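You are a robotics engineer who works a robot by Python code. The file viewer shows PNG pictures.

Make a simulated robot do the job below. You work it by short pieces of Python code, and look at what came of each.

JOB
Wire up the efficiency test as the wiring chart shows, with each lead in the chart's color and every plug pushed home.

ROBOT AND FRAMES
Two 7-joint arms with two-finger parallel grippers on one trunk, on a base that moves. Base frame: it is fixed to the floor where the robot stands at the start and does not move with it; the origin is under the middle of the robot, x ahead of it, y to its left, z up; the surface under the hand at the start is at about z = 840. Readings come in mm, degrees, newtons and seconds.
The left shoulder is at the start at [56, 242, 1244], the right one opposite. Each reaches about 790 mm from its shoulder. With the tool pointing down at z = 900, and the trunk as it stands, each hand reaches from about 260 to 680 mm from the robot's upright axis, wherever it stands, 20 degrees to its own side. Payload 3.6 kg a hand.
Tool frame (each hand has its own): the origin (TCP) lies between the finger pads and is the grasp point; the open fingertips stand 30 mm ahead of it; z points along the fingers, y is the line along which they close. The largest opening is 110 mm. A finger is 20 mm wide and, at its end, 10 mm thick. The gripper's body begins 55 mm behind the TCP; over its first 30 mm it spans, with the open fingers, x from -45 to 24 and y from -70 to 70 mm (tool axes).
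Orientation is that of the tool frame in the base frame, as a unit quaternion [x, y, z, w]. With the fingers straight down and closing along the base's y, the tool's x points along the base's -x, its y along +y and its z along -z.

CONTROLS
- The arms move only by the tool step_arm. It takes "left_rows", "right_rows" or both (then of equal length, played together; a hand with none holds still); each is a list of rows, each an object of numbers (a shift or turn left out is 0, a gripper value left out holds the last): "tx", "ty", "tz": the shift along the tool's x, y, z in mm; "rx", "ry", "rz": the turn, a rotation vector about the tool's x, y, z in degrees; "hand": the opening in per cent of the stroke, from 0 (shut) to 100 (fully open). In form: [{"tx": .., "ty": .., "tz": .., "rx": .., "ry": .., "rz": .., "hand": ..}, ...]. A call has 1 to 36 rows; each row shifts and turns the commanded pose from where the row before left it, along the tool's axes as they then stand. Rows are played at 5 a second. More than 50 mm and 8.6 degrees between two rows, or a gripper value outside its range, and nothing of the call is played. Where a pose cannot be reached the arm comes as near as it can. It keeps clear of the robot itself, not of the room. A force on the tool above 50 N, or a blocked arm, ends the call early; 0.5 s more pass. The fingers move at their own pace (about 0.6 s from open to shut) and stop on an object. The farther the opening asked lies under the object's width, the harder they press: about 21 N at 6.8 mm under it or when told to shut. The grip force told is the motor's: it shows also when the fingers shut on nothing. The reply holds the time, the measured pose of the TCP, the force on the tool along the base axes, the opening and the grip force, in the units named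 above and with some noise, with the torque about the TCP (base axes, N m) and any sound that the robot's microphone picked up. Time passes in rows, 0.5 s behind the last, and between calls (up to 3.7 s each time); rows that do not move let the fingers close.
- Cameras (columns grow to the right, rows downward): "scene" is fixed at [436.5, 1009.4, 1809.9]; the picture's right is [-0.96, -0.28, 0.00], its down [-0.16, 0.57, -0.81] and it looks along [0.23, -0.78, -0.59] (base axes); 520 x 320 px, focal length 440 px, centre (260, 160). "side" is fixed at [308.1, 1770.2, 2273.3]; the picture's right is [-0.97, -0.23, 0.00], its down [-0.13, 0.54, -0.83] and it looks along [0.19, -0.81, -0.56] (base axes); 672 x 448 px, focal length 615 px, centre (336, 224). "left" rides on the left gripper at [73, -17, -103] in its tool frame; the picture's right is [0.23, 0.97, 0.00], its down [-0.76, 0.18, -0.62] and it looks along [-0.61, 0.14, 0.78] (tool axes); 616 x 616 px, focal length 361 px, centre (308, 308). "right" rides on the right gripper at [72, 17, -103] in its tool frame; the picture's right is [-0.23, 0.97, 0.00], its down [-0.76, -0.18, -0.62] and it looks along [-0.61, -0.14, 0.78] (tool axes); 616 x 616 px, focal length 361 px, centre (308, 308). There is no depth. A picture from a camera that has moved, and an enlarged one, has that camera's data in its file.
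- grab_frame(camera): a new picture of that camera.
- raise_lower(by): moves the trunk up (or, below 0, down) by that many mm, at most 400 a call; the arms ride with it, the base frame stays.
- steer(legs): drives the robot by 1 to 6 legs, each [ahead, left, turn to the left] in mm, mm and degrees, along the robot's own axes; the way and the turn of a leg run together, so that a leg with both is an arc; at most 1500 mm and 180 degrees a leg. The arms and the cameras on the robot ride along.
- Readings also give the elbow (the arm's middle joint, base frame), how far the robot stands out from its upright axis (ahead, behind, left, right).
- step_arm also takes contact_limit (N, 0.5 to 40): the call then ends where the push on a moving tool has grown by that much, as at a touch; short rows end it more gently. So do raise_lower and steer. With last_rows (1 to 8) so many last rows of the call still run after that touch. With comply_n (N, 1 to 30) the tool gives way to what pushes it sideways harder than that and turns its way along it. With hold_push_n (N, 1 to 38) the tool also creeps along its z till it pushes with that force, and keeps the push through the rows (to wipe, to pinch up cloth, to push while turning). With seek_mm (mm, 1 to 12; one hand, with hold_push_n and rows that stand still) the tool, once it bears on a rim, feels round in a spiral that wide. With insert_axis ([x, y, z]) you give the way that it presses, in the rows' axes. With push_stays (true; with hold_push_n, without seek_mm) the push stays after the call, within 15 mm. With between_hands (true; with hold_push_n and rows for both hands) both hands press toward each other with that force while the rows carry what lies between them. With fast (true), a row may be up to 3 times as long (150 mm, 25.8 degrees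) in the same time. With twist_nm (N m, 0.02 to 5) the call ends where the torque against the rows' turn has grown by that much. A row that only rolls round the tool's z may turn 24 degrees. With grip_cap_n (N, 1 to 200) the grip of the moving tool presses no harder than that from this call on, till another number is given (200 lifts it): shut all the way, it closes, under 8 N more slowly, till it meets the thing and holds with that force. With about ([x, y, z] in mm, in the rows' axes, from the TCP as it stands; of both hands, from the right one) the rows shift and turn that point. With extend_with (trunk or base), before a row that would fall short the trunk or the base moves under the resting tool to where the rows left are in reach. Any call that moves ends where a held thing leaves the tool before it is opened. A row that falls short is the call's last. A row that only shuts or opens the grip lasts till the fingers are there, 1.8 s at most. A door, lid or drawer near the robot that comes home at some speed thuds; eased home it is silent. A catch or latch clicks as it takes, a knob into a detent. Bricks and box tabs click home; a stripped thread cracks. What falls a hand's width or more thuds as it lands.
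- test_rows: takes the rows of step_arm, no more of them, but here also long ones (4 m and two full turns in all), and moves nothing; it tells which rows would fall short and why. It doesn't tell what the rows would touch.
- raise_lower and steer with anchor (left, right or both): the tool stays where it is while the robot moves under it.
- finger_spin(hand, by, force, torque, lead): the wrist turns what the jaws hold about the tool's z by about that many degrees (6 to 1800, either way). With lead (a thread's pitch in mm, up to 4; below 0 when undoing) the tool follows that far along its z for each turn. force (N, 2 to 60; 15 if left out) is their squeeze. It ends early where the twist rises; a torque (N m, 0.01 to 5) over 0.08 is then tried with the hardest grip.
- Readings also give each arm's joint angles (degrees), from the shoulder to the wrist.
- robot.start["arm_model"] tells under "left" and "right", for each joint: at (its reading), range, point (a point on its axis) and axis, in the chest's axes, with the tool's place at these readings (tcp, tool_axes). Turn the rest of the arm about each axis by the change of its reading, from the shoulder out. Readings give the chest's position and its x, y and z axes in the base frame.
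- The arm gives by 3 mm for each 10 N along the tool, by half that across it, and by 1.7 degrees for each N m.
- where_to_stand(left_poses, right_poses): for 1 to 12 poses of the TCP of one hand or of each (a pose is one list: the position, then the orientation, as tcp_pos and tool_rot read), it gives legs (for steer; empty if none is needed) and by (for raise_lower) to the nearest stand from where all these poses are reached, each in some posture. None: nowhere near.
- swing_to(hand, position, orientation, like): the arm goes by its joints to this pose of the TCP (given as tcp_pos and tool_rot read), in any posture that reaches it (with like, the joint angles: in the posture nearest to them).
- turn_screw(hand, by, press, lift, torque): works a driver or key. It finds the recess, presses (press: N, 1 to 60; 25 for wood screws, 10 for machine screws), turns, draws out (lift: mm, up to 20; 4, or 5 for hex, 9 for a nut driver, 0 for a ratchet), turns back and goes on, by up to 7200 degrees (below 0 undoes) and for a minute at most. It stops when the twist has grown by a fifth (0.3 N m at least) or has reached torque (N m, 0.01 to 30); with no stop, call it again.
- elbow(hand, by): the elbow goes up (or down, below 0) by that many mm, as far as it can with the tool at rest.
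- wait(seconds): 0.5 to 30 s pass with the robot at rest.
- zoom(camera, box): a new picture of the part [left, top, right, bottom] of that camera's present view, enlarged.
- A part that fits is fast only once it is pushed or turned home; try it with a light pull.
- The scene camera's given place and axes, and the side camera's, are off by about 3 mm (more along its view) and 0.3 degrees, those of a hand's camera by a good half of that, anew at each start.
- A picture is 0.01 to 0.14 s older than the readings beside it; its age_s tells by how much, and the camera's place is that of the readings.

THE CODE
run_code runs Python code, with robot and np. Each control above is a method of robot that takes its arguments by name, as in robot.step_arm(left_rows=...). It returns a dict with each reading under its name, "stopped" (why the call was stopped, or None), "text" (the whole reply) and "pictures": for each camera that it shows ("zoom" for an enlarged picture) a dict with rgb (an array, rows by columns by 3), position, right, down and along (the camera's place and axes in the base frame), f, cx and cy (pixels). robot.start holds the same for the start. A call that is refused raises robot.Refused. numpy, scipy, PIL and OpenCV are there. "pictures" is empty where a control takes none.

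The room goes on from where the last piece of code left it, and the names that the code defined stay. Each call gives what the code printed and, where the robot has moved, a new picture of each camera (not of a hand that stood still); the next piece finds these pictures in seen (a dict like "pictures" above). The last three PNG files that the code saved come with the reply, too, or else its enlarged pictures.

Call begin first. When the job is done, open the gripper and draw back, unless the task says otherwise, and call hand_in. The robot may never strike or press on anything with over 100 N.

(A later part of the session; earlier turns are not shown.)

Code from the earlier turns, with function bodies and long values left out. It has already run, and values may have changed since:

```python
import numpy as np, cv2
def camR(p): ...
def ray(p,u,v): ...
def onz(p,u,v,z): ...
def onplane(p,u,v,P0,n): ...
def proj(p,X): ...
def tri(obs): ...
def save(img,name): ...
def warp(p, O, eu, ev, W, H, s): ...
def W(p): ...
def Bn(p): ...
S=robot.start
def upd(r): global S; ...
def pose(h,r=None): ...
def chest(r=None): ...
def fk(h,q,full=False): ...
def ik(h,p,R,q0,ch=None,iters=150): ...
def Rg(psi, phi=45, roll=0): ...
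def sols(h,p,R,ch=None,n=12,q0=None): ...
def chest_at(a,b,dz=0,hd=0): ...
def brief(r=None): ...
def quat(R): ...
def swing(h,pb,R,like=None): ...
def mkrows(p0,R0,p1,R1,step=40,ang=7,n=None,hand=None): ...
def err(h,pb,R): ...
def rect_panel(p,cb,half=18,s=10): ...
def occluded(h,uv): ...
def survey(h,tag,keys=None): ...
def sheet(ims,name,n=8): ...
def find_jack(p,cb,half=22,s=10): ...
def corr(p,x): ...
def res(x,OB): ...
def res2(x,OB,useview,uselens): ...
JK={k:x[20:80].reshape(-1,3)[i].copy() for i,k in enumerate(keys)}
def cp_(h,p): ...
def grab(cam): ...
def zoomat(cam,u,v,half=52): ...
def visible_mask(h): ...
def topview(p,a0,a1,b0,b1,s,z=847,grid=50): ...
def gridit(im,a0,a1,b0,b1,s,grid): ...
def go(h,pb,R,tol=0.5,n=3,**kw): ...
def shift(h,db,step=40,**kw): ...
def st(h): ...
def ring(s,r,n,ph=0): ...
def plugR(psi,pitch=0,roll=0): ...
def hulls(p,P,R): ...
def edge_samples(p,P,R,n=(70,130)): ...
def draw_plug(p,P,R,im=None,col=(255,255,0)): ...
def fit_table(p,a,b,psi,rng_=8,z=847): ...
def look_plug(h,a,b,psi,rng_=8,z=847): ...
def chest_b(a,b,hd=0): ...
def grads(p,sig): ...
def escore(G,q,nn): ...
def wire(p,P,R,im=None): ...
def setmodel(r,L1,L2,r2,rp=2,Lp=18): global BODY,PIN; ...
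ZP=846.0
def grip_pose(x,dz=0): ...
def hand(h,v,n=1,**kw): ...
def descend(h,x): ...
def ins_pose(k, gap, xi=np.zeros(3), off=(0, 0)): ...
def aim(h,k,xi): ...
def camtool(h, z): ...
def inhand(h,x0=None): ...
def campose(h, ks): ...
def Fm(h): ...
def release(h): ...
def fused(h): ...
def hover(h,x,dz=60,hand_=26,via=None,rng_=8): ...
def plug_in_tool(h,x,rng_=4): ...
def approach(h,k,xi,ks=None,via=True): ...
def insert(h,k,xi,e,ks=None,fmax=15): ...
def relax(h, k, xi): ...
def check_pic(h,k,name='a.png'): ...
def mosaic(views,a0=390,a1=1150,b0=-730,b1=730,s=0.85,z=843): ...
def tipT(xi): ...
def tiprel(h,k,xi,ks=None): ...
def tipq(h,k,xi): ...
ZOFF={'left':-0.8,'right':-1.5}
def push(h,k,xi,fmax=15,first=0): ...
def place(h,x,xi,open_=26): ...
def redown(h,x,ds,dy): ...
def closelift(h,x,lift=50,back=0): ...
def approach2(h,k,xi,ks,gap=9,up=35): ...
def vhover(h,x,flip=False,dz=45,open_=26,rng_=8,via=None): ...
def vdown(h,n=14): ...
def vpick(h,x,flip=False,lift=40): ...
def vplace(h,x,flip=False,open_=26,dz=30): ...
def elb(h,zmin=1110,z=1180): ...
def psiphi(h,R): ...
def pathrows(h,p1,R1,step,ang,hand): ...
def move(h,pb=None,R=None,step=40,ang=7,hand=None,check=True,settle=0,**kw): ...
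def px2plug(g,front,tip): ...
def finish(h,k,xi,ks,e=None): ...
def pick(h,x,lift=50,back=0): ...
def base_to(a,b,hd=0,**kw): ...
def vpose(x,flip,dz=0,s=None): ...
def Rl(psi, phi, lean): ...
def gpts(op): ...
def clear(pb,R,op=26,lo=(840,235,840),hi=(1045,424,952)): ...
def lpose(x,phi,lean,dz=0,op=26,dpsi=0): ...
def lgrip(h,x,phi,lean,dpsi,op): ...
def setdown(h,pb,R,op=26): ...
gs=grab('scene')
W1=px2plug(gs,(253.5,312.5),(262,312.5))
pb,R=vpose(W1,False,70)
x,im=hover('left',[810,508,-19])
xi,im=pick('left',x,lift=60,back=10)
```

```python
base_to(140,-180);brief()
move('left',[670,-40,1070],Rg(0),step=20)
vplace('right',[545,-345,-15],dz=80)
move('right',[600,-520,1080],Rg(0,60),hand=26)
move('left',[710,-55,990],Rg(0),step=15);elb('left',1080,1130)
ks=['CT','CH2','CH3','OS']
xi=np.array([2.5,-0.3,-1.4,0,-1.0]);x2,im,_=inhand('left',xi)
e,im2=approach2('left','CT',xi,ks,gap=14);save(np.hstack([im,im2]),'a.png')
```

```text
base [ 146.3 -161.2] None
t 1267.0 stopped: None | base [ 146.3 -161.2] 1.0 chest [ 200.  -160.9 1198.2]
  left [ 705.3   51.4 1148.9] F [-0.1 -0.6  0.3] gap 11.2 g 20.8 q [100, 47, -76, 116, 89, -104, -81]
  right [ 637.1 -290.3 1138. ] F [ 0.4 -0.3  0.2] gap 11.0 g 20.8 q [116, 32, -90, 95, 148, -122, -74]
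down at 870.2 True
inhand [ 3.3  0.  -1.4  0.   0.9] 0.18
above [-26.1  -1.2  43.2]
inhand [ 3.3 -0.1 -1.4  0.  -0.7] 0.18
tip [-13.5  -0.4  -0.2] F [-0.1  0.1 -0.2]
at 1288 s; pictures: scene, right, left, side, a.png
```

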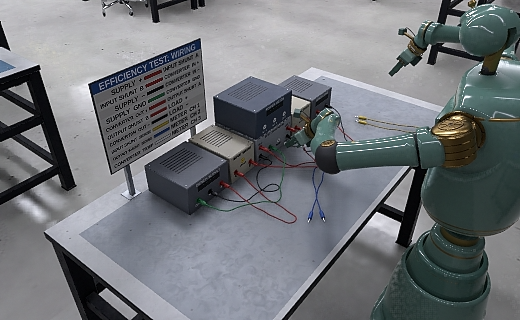

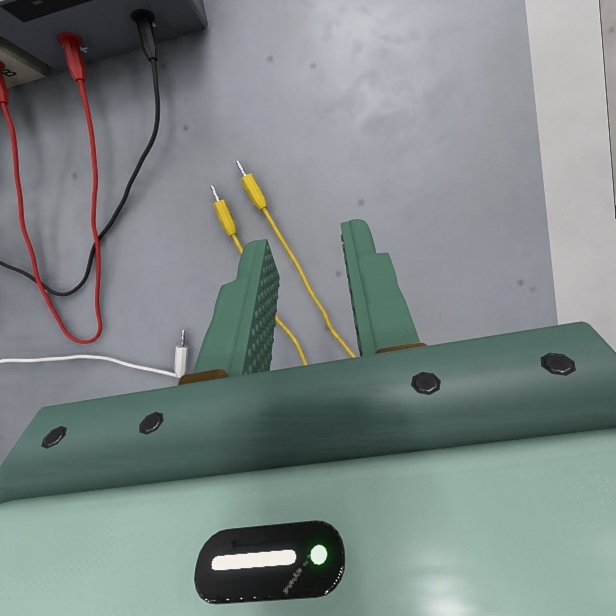

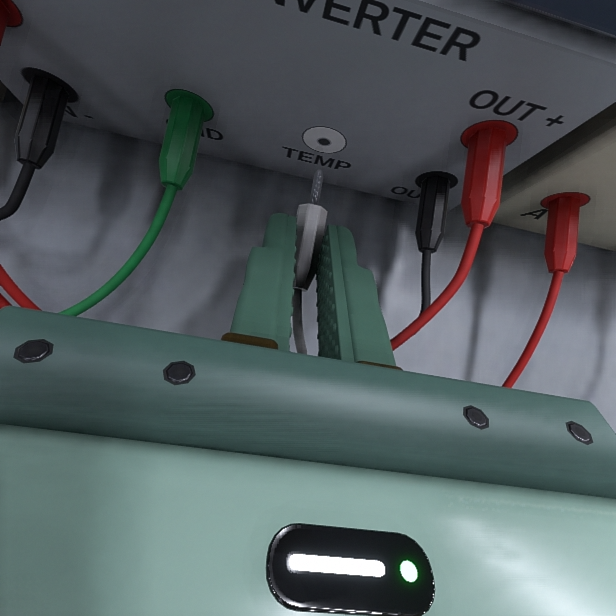

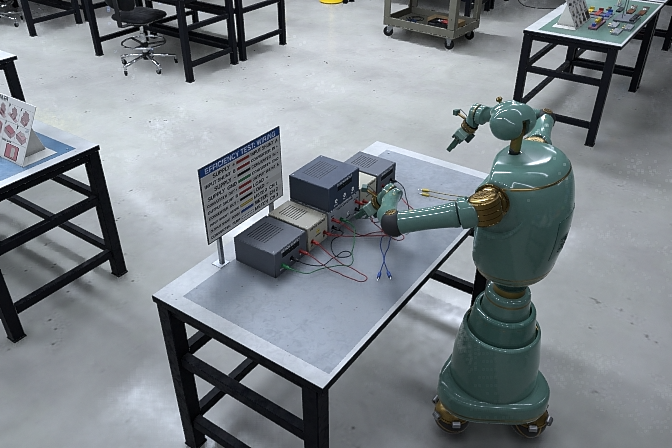

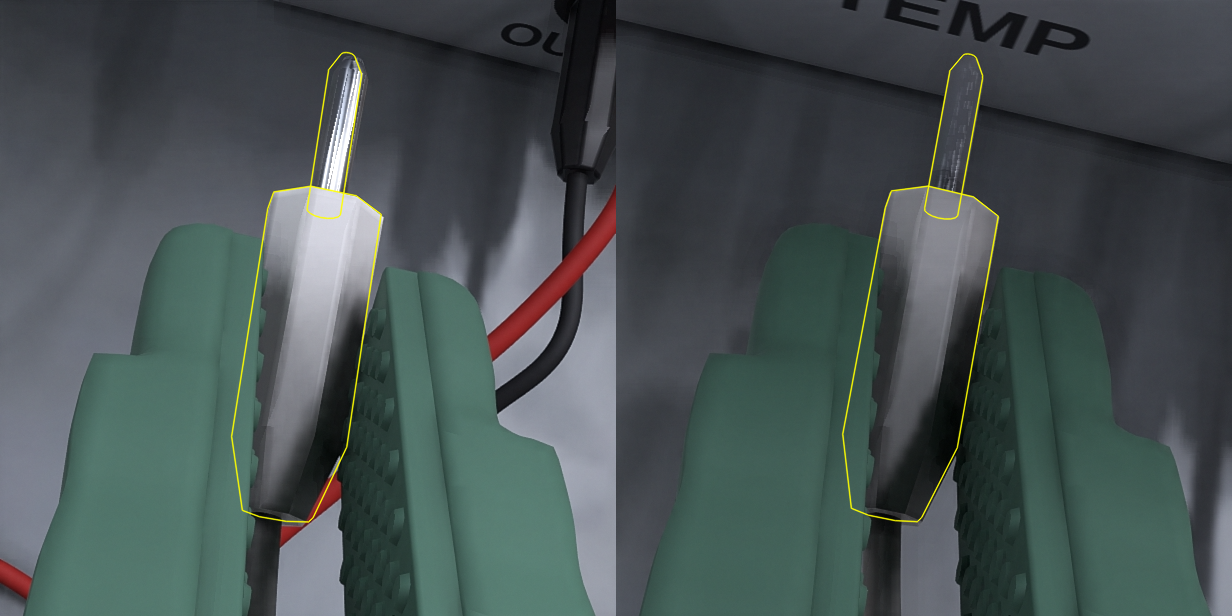

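```python
xi=np.array([3.3,-0.1,-1.3,0,-0.7])
ok=finish('left','CT',xi,['CT','CT'])
if ok:
    move('left',[620,60,1100],Rg(0,58),hand=100)
    move('right',[560,-260,1060],Rg(0,68),hand=100,settle=1)
    save(mosaic([('right',grab('right'))],400,870,-520,100,1.3),'b.png')
```

```text
tip [-5.6 -0.2  1. ]
tip [-5.9 -0.2 -1.3]
tip [-6.  -0.3  0.4]
0.6/0,0,-0 | 2.2/-1,0,1 | 3.1/-1,-0,2 | 4.6/-2,-1,1 | 5.2/-3,-1,2 | 6.5/-2,-1,2 | 8.8/-3,-1,2 | 10.7/-4,-1,2 | 10.9/-6,-1,2 | 12.5/-8,-1,2 | 13.2/-10,-0,2 | 14.2/-10,-1,-0 | 16.5/-8,1,2 snap| 18.3/-10,-1,2 | 17.6/-14,-0,2 | 18.2/-20,1,2 | 
snap True depth 18.2
no CT 0.21
camera depth [18.2 -0.4  0.6]
pull [ 2.1 -1.3 -1.1] [17.8 -0.9  0.6]
rest [-1.   0.1 -1.5] [17.7 -0.7  0.5]
at 1327 s; pictures: scene, right, left, side, a.png, b.png
```

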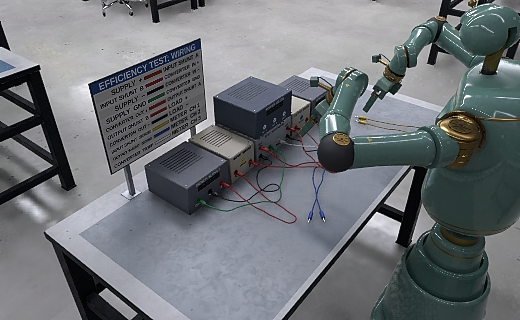

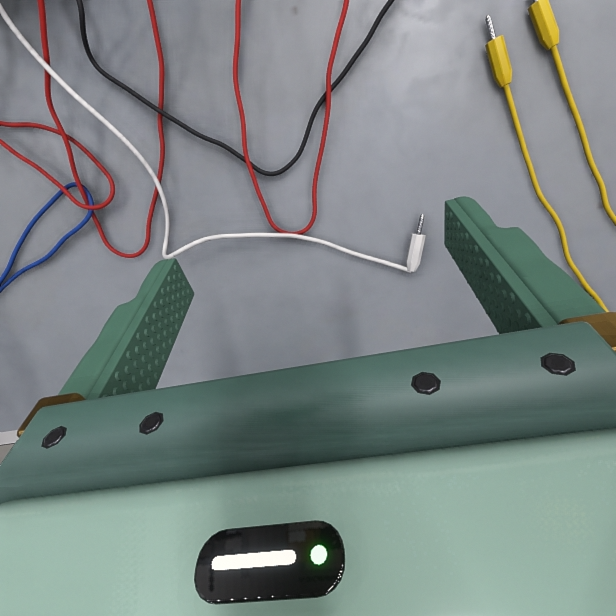

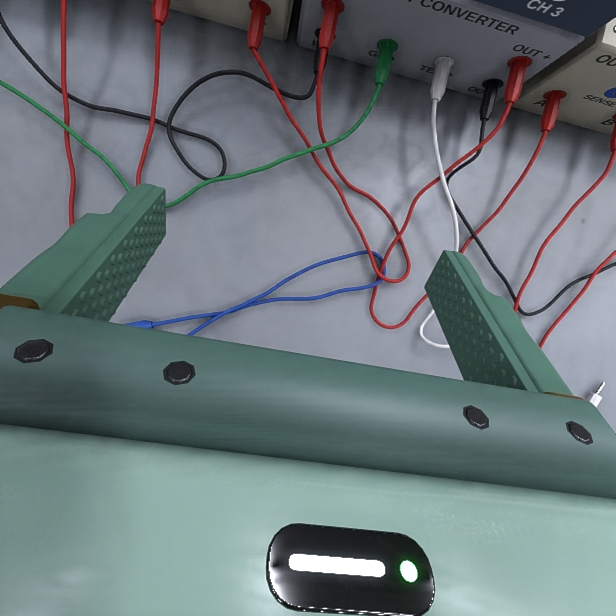

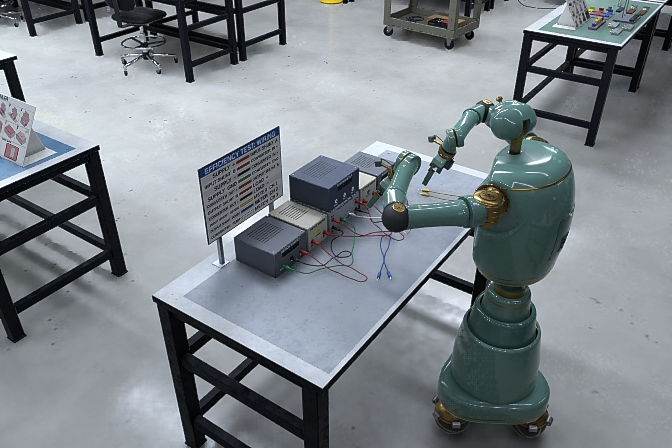

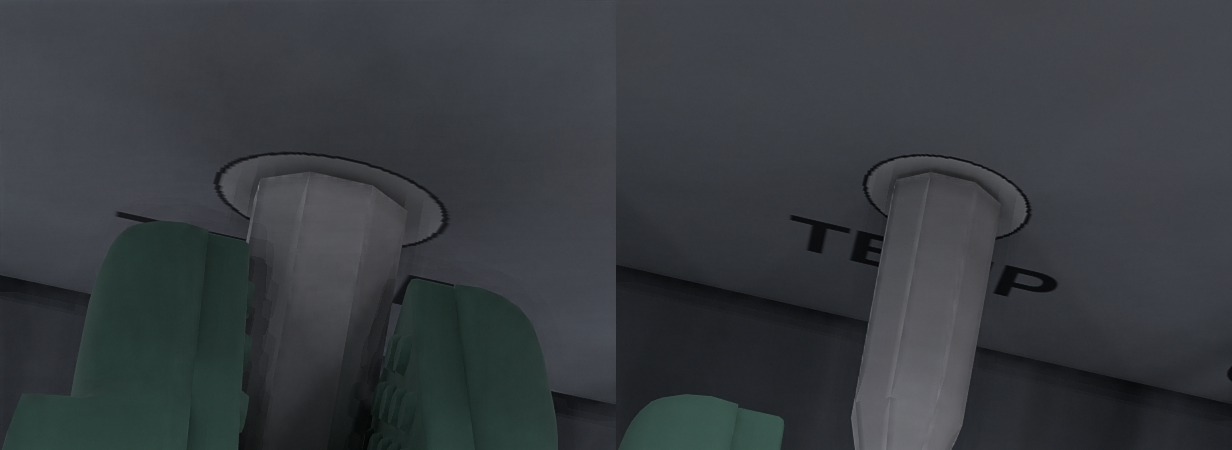

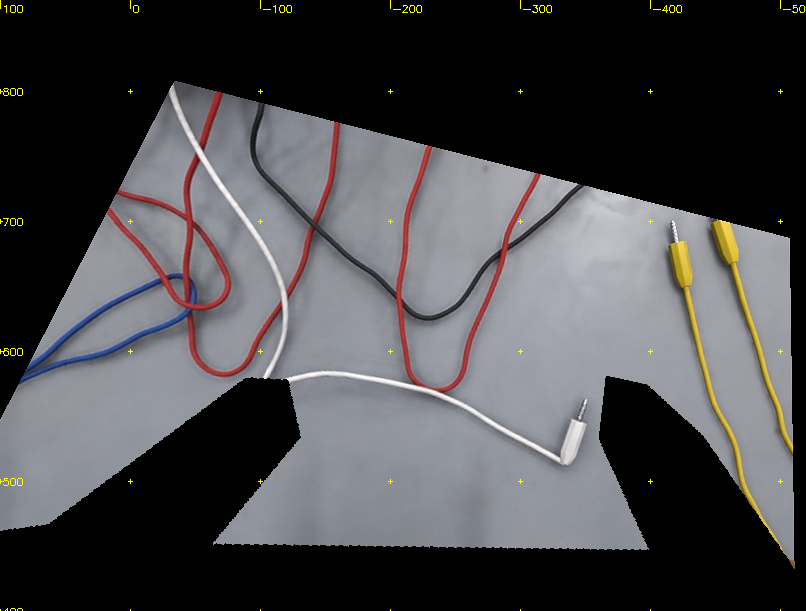

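```python
move('right',[600,-330,1100],Rg(0,58))
move('left',[620,0,1000],Rg(0,62),settle=2);g=grab('left')
z=zoomat('left',*proj(g,W([640,-35,848])),70);z2=zoomat('left',*proj(g,W([575,90,845])),70);save(np.hstack([z['rgb'],z2['rgb']]),'b.png')
```

```text
at 1329 s; pictures: scene, right, left, side, b.png
```

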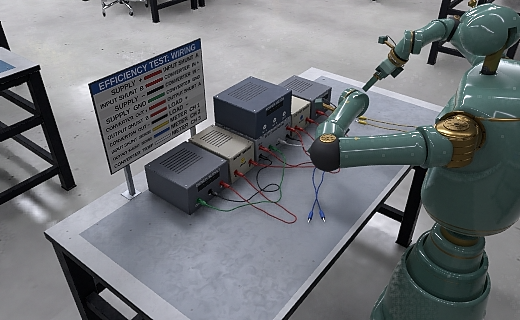

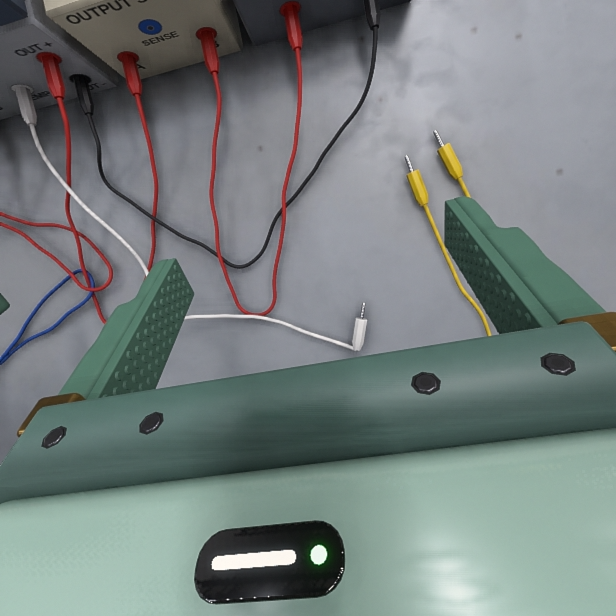

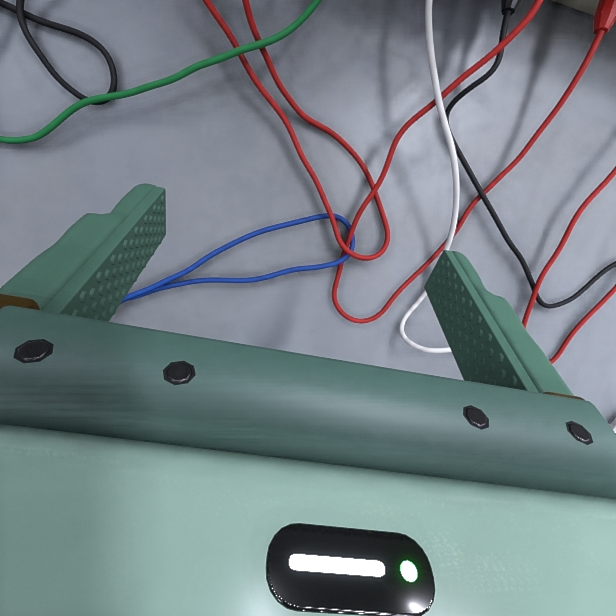

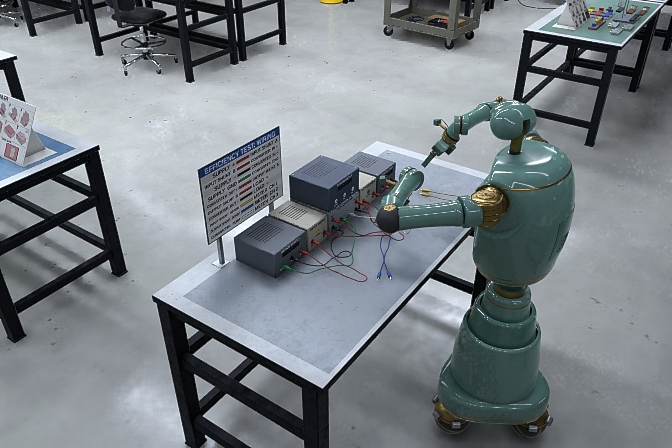

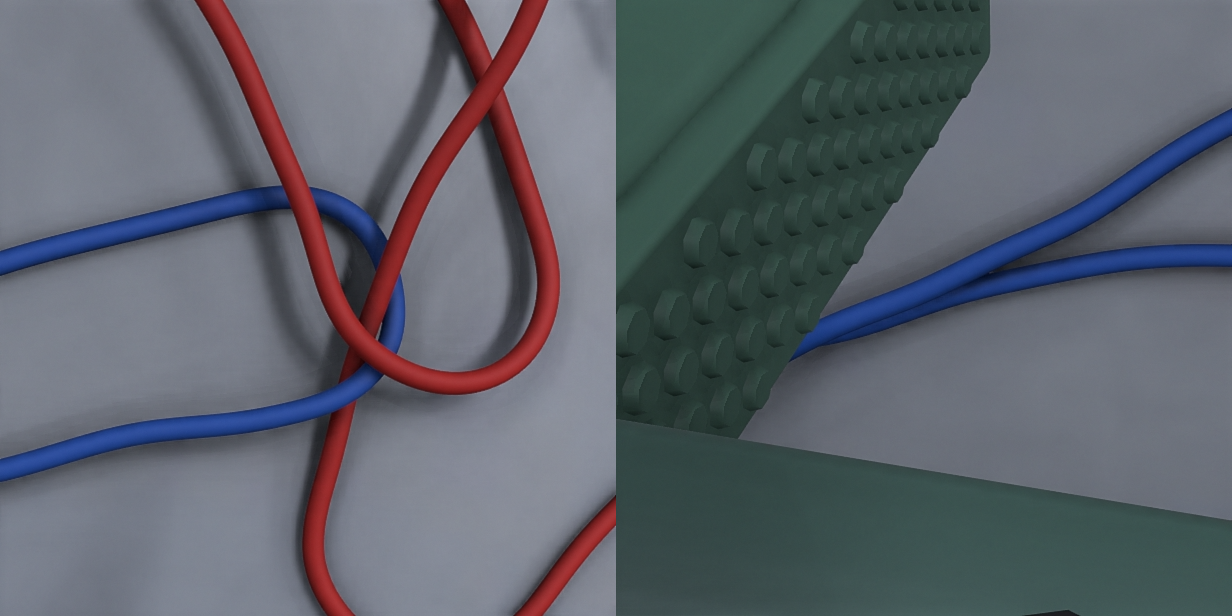

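```python
gs=grab('scene'); gd=grab('side')
save(gs['rgb'],'a.png'); save(gd['rgb'],'b.png')
brief()
```

```text
t 1328.9 stopped: None | base [ 146.3 -160.9] 1.0 chest [ 198.1 -160.1 1198.2]
  left [619.7  -3.8 999.4] F [ 0.2  0.7 -0.2] gap 109.9 g 0.1 q [92, 43, -89, 125, 90, -104, -65]
  right [ 598.7 -328.2 1102.7] F [-0.1 -0.4  0.1] gap 110.1 g 0.1 q [109, 49, -87, 133, 107, -110, -60]
at 1329 s; pictures: a.png, b.png
```

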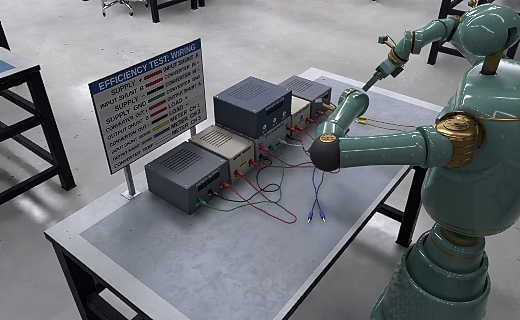

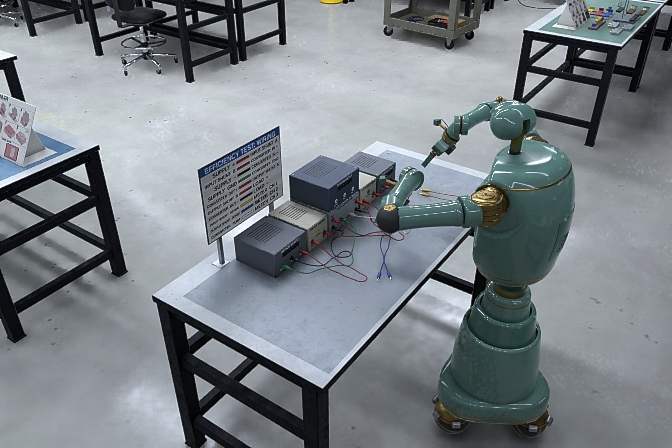

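```python
print(JK, ZP, ZOFF)
gl=grab('left');gr=grab('right')
save(np.hstack([gl['rgb'],gr['rgb']]),'a.png')
save(mosaic([('left',gl),('right',gr)],390,880,-600,400,1.2),'b.png')
```

```text
{'SG': array([840.7, 383.3, 878.8]), 'S-': array([840.7, 328.4, 878.4]), 'S+': array([840.4, 273.1, 878.5]), 'IA': array([840. , 198. , 878.6]), 'IS': array([839.9, 158. , 906.5]), 'IB': array([839.7, 118.1, 878.4]), 'IN+': array([839.7,  58.2, 906.1]), 'IN-': array([839.7,  58.2, 868. ]), 'CG': array([839.5,   1.1, 877.9]), 'CT': array([839.4, -55. , 877.9]), 'OUT+': array([ 839.2, -112.1,  905.7]), 'OUT-': array([ 839.1, -112.1,  867.7]), 'CH1': array([839.8,  33.1, 980.6]), 'CH2': array([839.5, -27. , 980.5]), 'CH3': array([839.4, -87.1, 980.4]), 'OA': array([ 838.9, -172.1,  877.6]), 'OS': array([ 838.6, -212.3,  905.6]), 'OB': array([ 838.5, -252.4,  877.5]), 'L+': array([ 838.3, -332.6,  877.2]), 'L-': array([ 838.1, -402.7,  877.1])} 846.0 {'left': -0.8, 'right': -1.5}
at 1329 s; pictures: a.png, b.png
```

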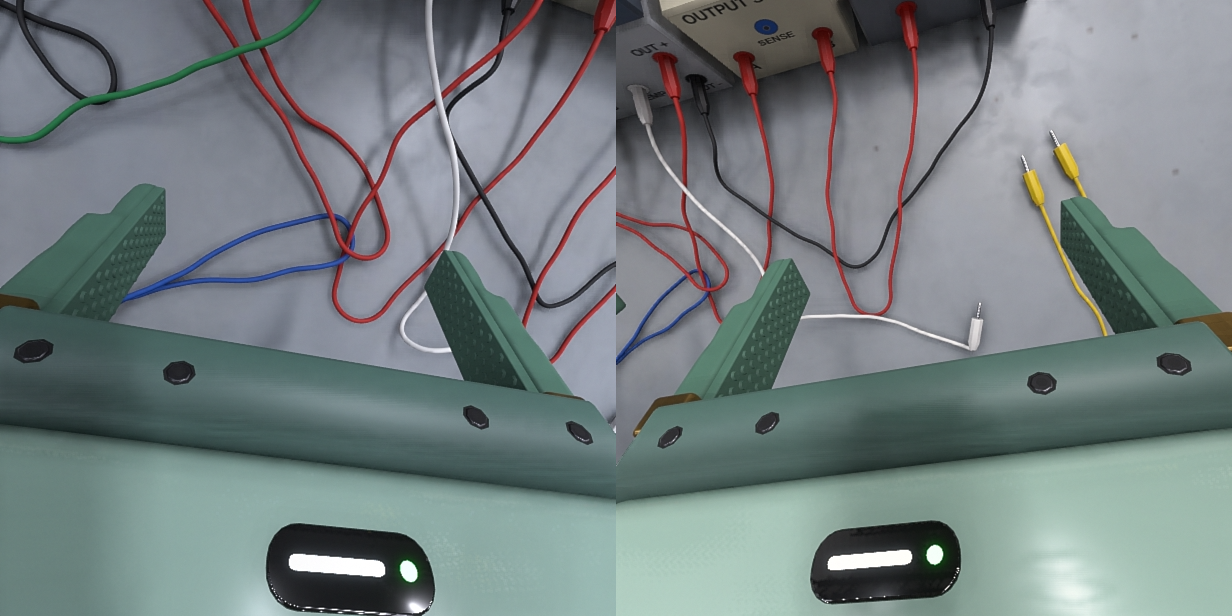

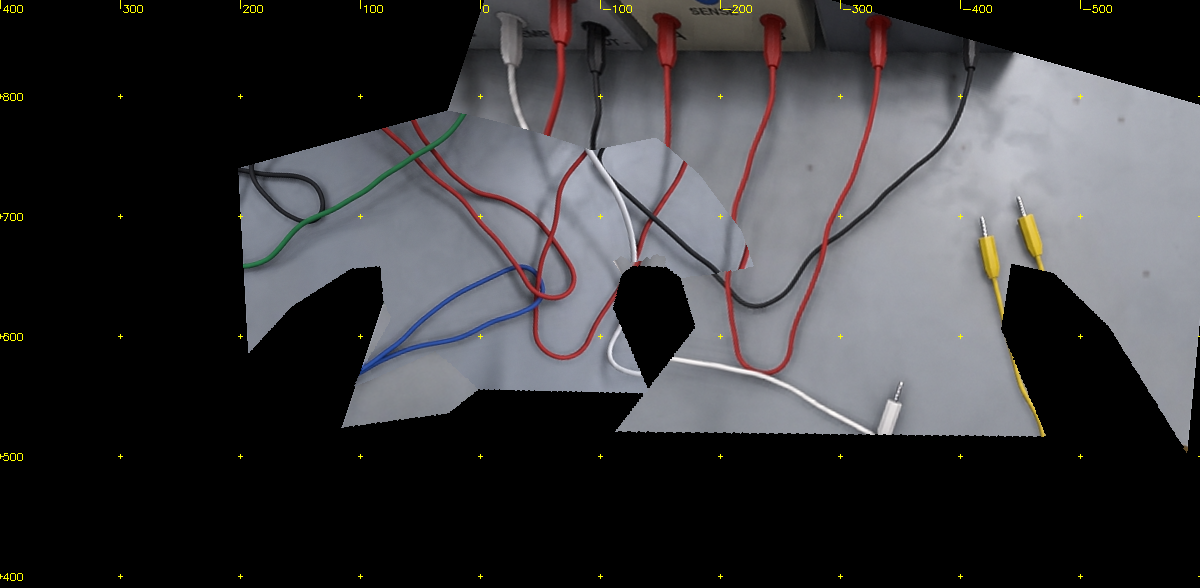

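```python
base_to(150,-60,anchor='right') if False else None
move('left',[520,170,1040],Rg(10,70),settle=1)
gl=grab('left');brief()
save(mosaic([('left',gl)],390,880,-150,450,1.8),'b.png')
```

```text
t 1330.7 stopped: None | base [ 146.3 -160.9] 1.0 chest [ 198.9 -160.6 1198.1]
  left [ 521.9  173.6 1040.7] F [0.5 0.9 0.1] gap 109.9 g 0.0 q [96, 82, -83, 141, 109, -104, -80]
  right [ 599.7 -328.6 1102.3] F [-0.9 -0.   0.7] gap 110.1 g 0.1 q [109, 49, -87, 133, 107, -110, -60]
at 1331 s; pictures: scene, left, side, b.png
```

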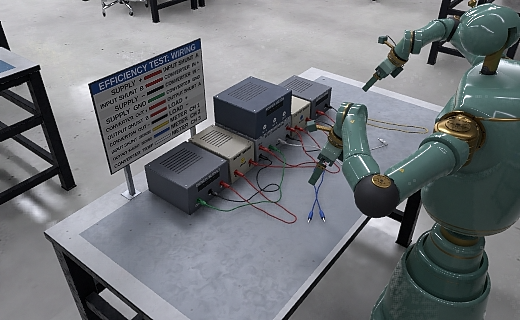

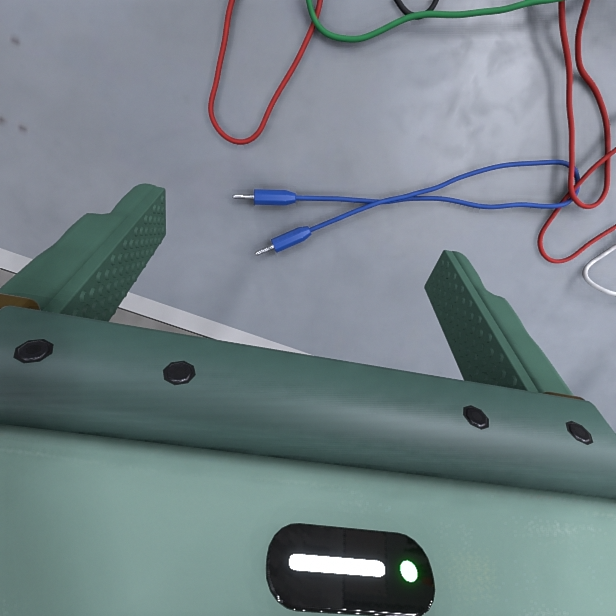

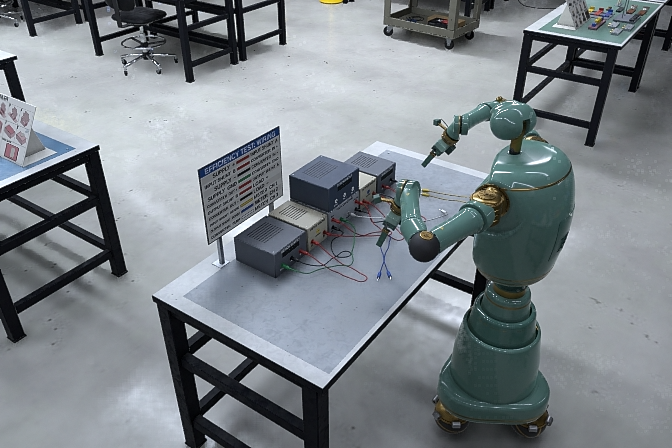

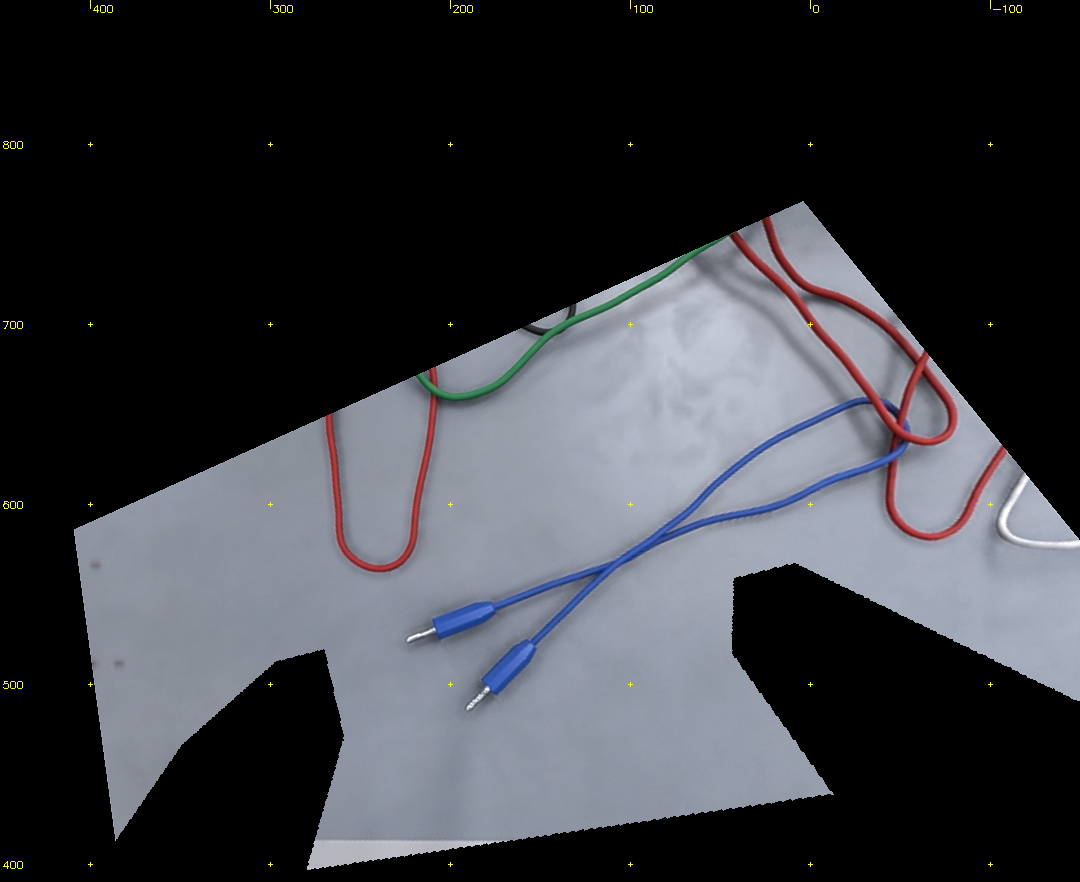

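```python
x,im=vhover('left',[497,178,135],False,open_=26,via=[500,170,1000]);save(im,'a.png');brief()
```

```text
plug [498.6 176.6 136.2] 0.77
elbow [ 315.3  379.6 1180. ] [  92.   75. -102.  128.  105.  -92.   36.]
t 1336.0 stopped: None | base [ 146.3 -160.9] 1.0 chest [ 199.5 -161.  1197. ]
  left [505.5 168.3 916.5] F [ 0.1 -0.1  0.4] gap 28.1 g 0.1 q [92, 75, -102, 128, 105, -92, 36]
  right [ 599.3 -328.2 1102.8] F [-0.5 -0.6 -0.4] gap 110.1 g 0.0 q [109, 49, -87, 133, 108, -110, -60]
at 1336 s; pictures: scene, left, side, a.png
```

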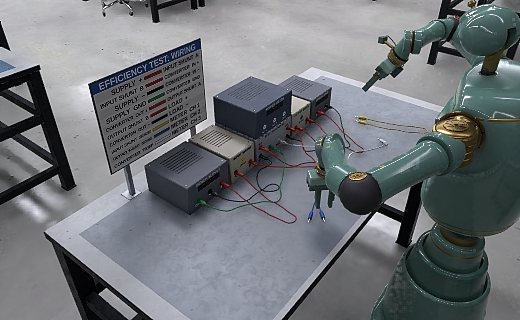

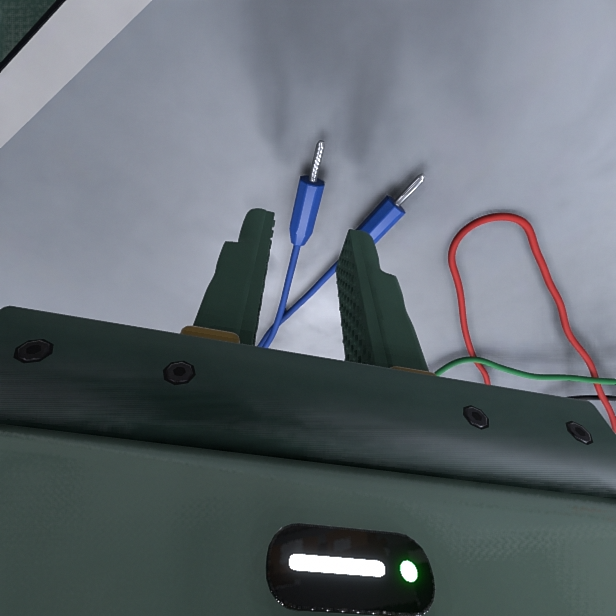

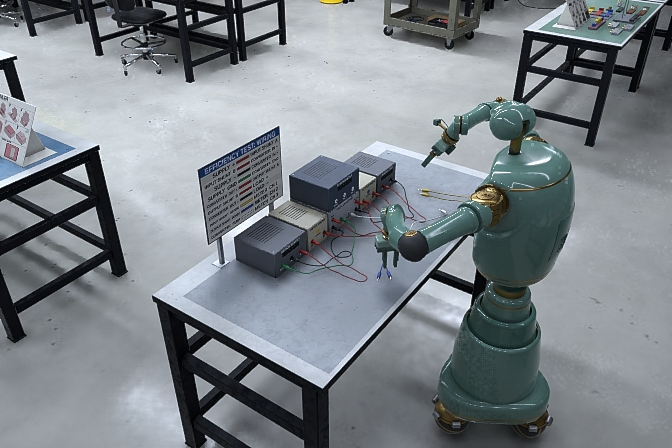

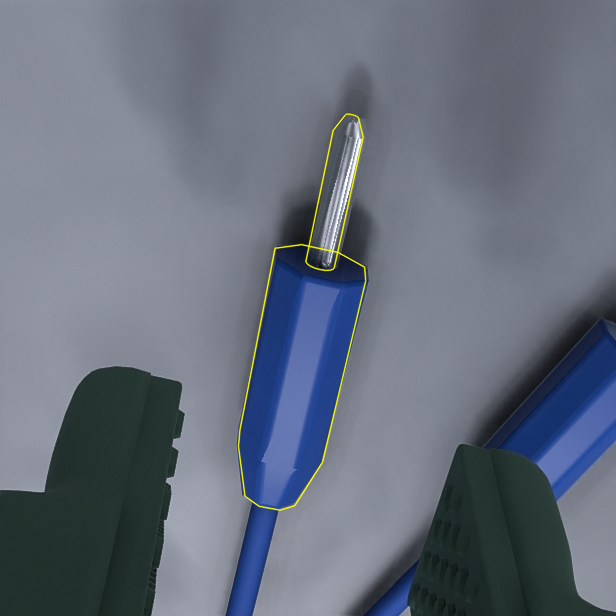

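```python
vpick('left',x,False,lift=45)
vplace('left',[650,130,50],False,open_=26,dz=45)
move('left',[560,150,1010],Rg(20,70),settle=1,hand=60)
gl=grab('left');brief()
save(mosaic([('left',gl)],390,880,-150,450,1.8),'b.png')
```

```text
down at 871.4 True
gap 11.0 [ 0.2 -0.2  0.7]
down at 871.7 True
t 1355.5 stopped: None | base [ 146.3 -160.9] 1.0 chest [ 199.5 -160.8 1196.8]
  left [ 559.5  149.7 1008.7] F [-0.5  0.4  0.1] gap 66.0 g 0.2 q [95, 71, -88, 134, 103, -107, -63]
  right [ 599.8 -328.4 1102.4] F [-0.2 -0.2 -0.8] gap 110.1 g 0.1 q [109, 49, -87, 133, 108, -111, -59]
at 1355 s; pictures: scene, left, side, b.png
```

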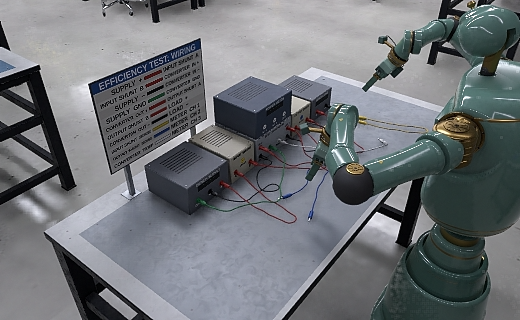

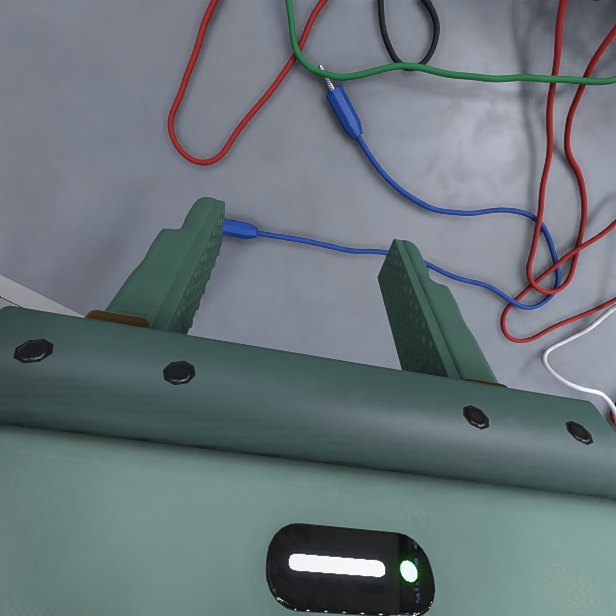

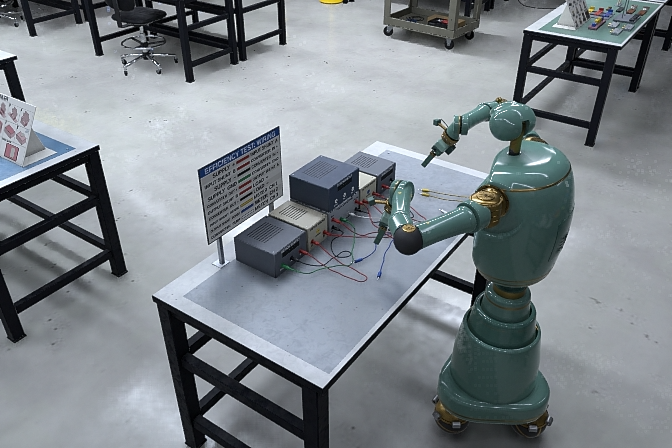

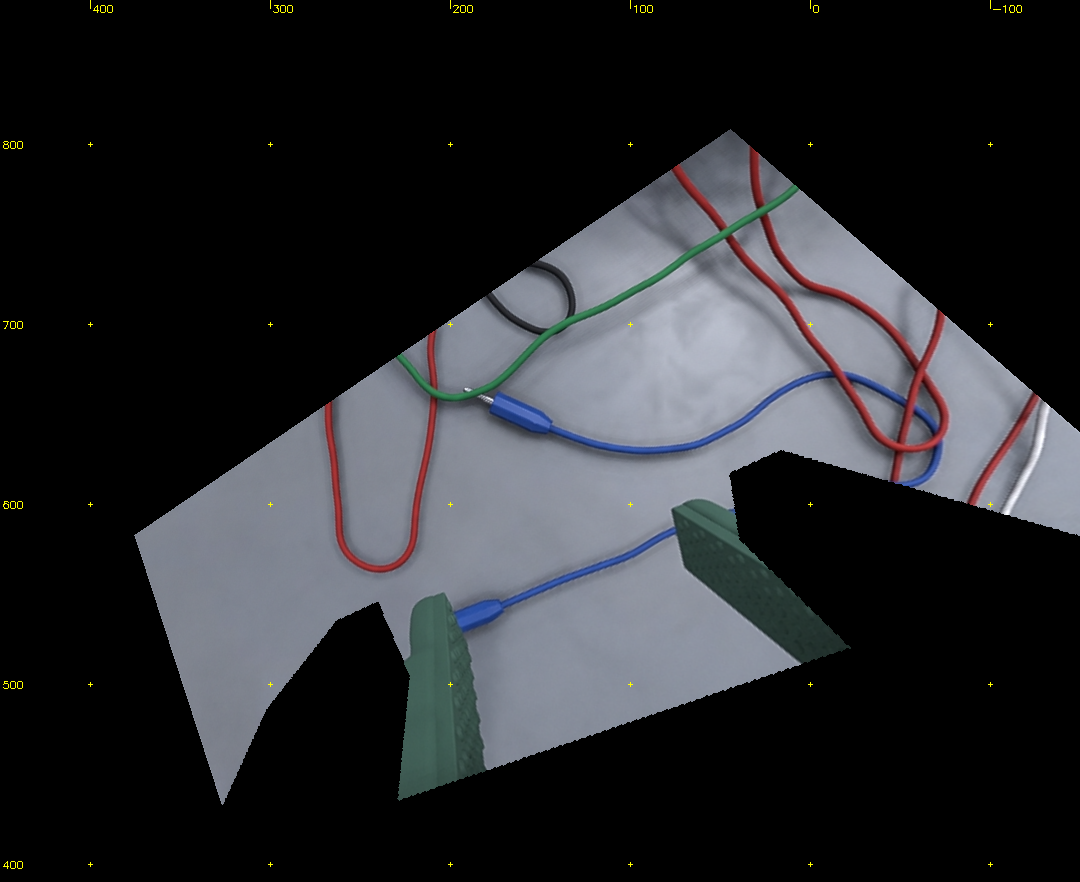

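```python
base_to(165,-250)
x,im=hover('left',[528,207,111],hand_=24,via=[545,170,1000]);save(im,'a.png');brief()
```

```text
base [ 165.8 -251.1] None
plug [532.6 202.  111.2] 0.8
elbow [ 414.8  248.  1195.7] [ 104.   60. -122.  115.  124. -139.   40.]
t 1361.4 stopped: None | base [ 165.7 -250.9] 0.0 chest [ 218.7 -250.7 1194.6]
  left [536.  178.1 931.6] F [-0.2  0.2  0.8] gap 26.1 g 0.1 q [104, 60, -122, 115, 124, -139, 40]
  right [ 614.8 -427.3 1103. ] F [0.4 0.7 0.3] gap 110.1 g 0.0 q [109, 49, -87, 133, 108, -111, -59]
at 1361 s; pictures: scene, right, left, side, a.png
```

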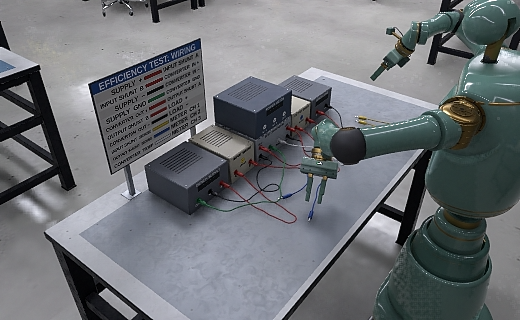

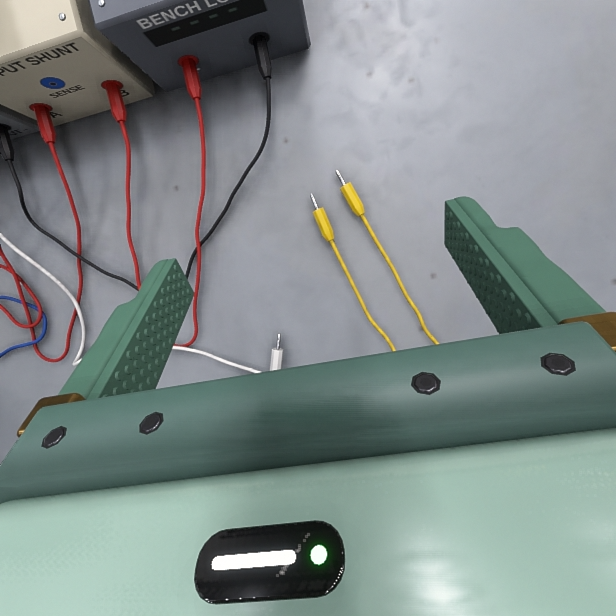

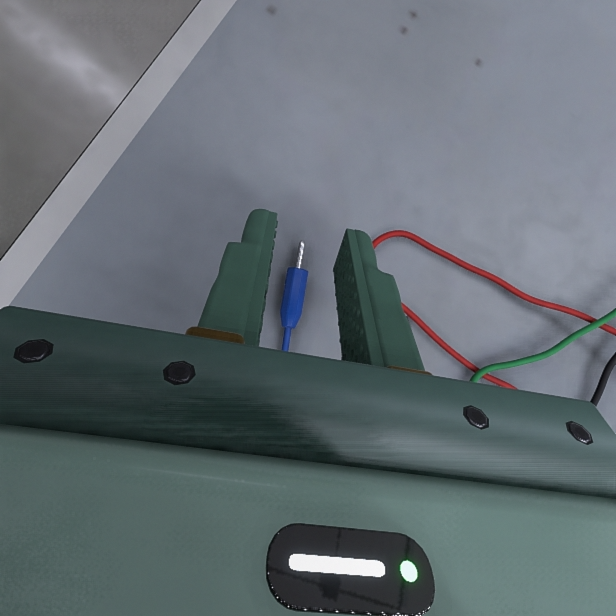

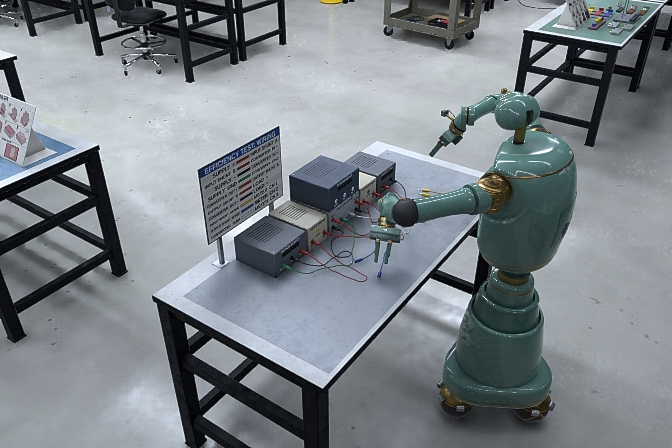

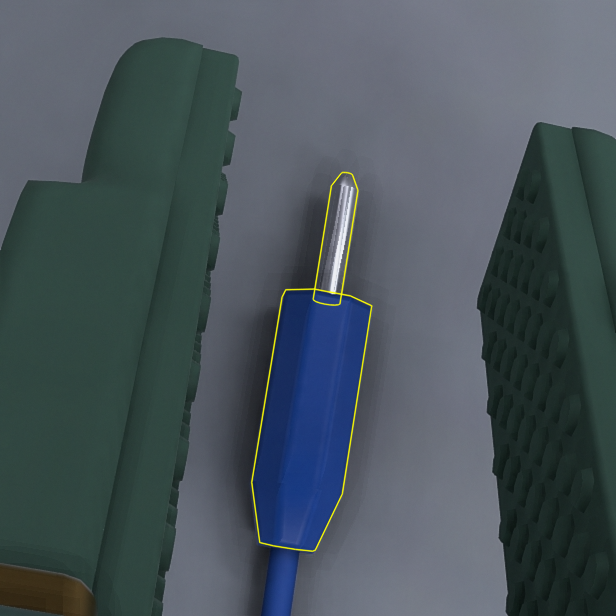

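```python
xi,im=pick('left',x,lift=70);save(im,'a.png');brief()
```

```text
plug [532.9 202.9 111.3] 0.74
plug [532.5 201.9 111.5] 0.73
down [ 2.4 -0.3  0. ] 868.8 [-0.6  1.8  1.4] True
inhand [ 0.6 -0.1  0.   0.  -0.3] 0.27
gap 10.9 [-0.3  0.7 -0.5]
t 1370.8 stopped: None | base [ 165.7 -250.9] 0.0 chest [ 218.9 -250.5 1194.5]
  left [542.8 171.9 938.8] F [-0.3  0.7 -0.5] gap 10.9 g 21.3 q [106, 58, -123, 113, 127, -139, 41]
  right [ 615.  -427.2 1102.8] F [ 0.8  0.2 -0.4] gap 110.1 g 0.0 q [109, 49, -87, 133, 108, -111, -59]
at 1371 s; pictures: scene, left, side, a.png
```

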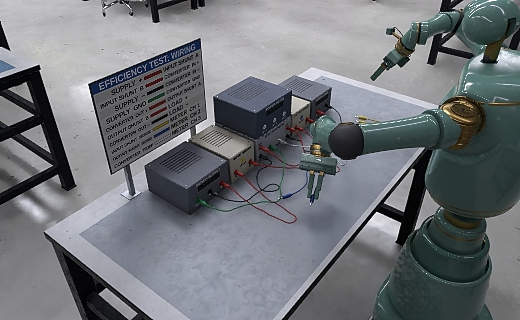

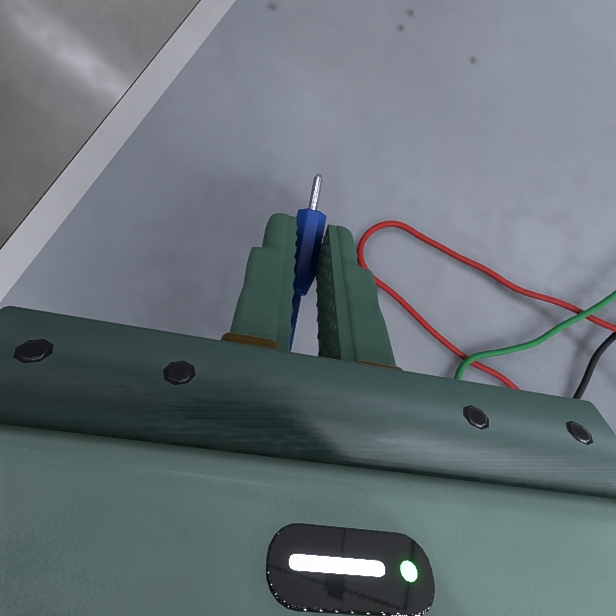

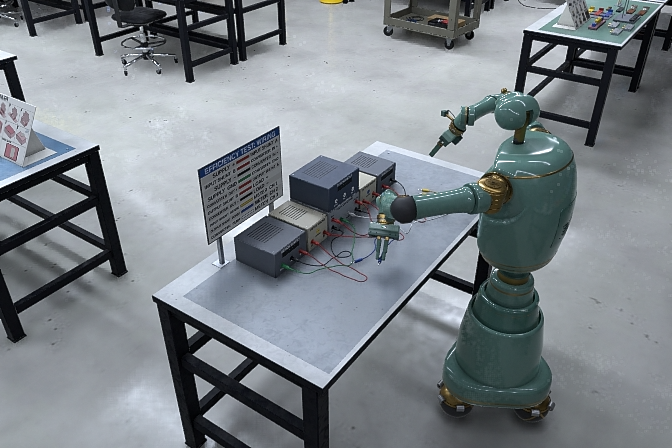

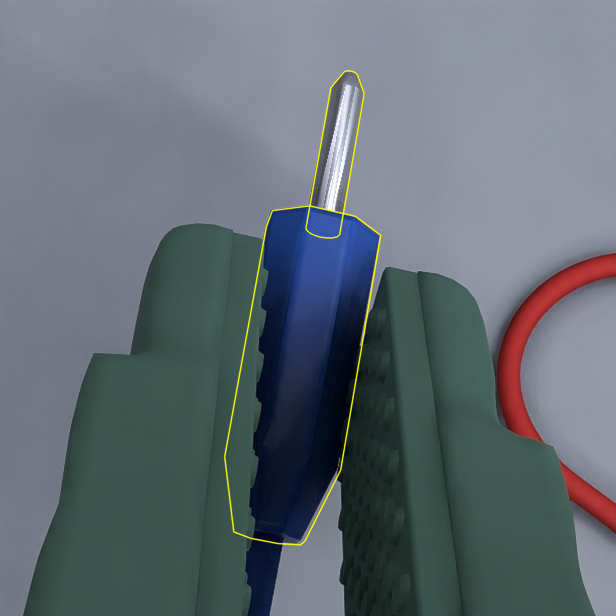

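```python
xi=np.array([0.6,-0.1,-0.8,0,-0.3])
r=move('left',[560,60,1000],Rg(60),step=15,ang=5,contact_limit=4)
if not r['stopped']: r=move('left',[640,-130,1020],Rg(0),step=15,ang=5,contact_limit=4)
if not r['stopped']: r=move('left',[740,-205,985],Rg(0),step=15,ang=5,contact_limit=4,settle=2)
brief();print(Fm('left'))
```

```text
t 1390.9 stopped: None | base [ 165.7 -250.9] 0.0 chest [ 218.3 -250.3 1195. ]
  left [ 740.5 -204.6  985.8] F [ 0.2 -0.6 -0.8] gap 10.9 g 20.9 q [86, 21, -88, 102, 65, -101, -65]
  right [ 614.9 -427.2 1102.9] F [-0.7 -0.3 -0.2] gap 110.1 g 0.0 q [110, 49, -86, 133, 108, -111, -59]
[ 0.   0.  -0.4]
at 1391 s; pictures: scene, left, side
```

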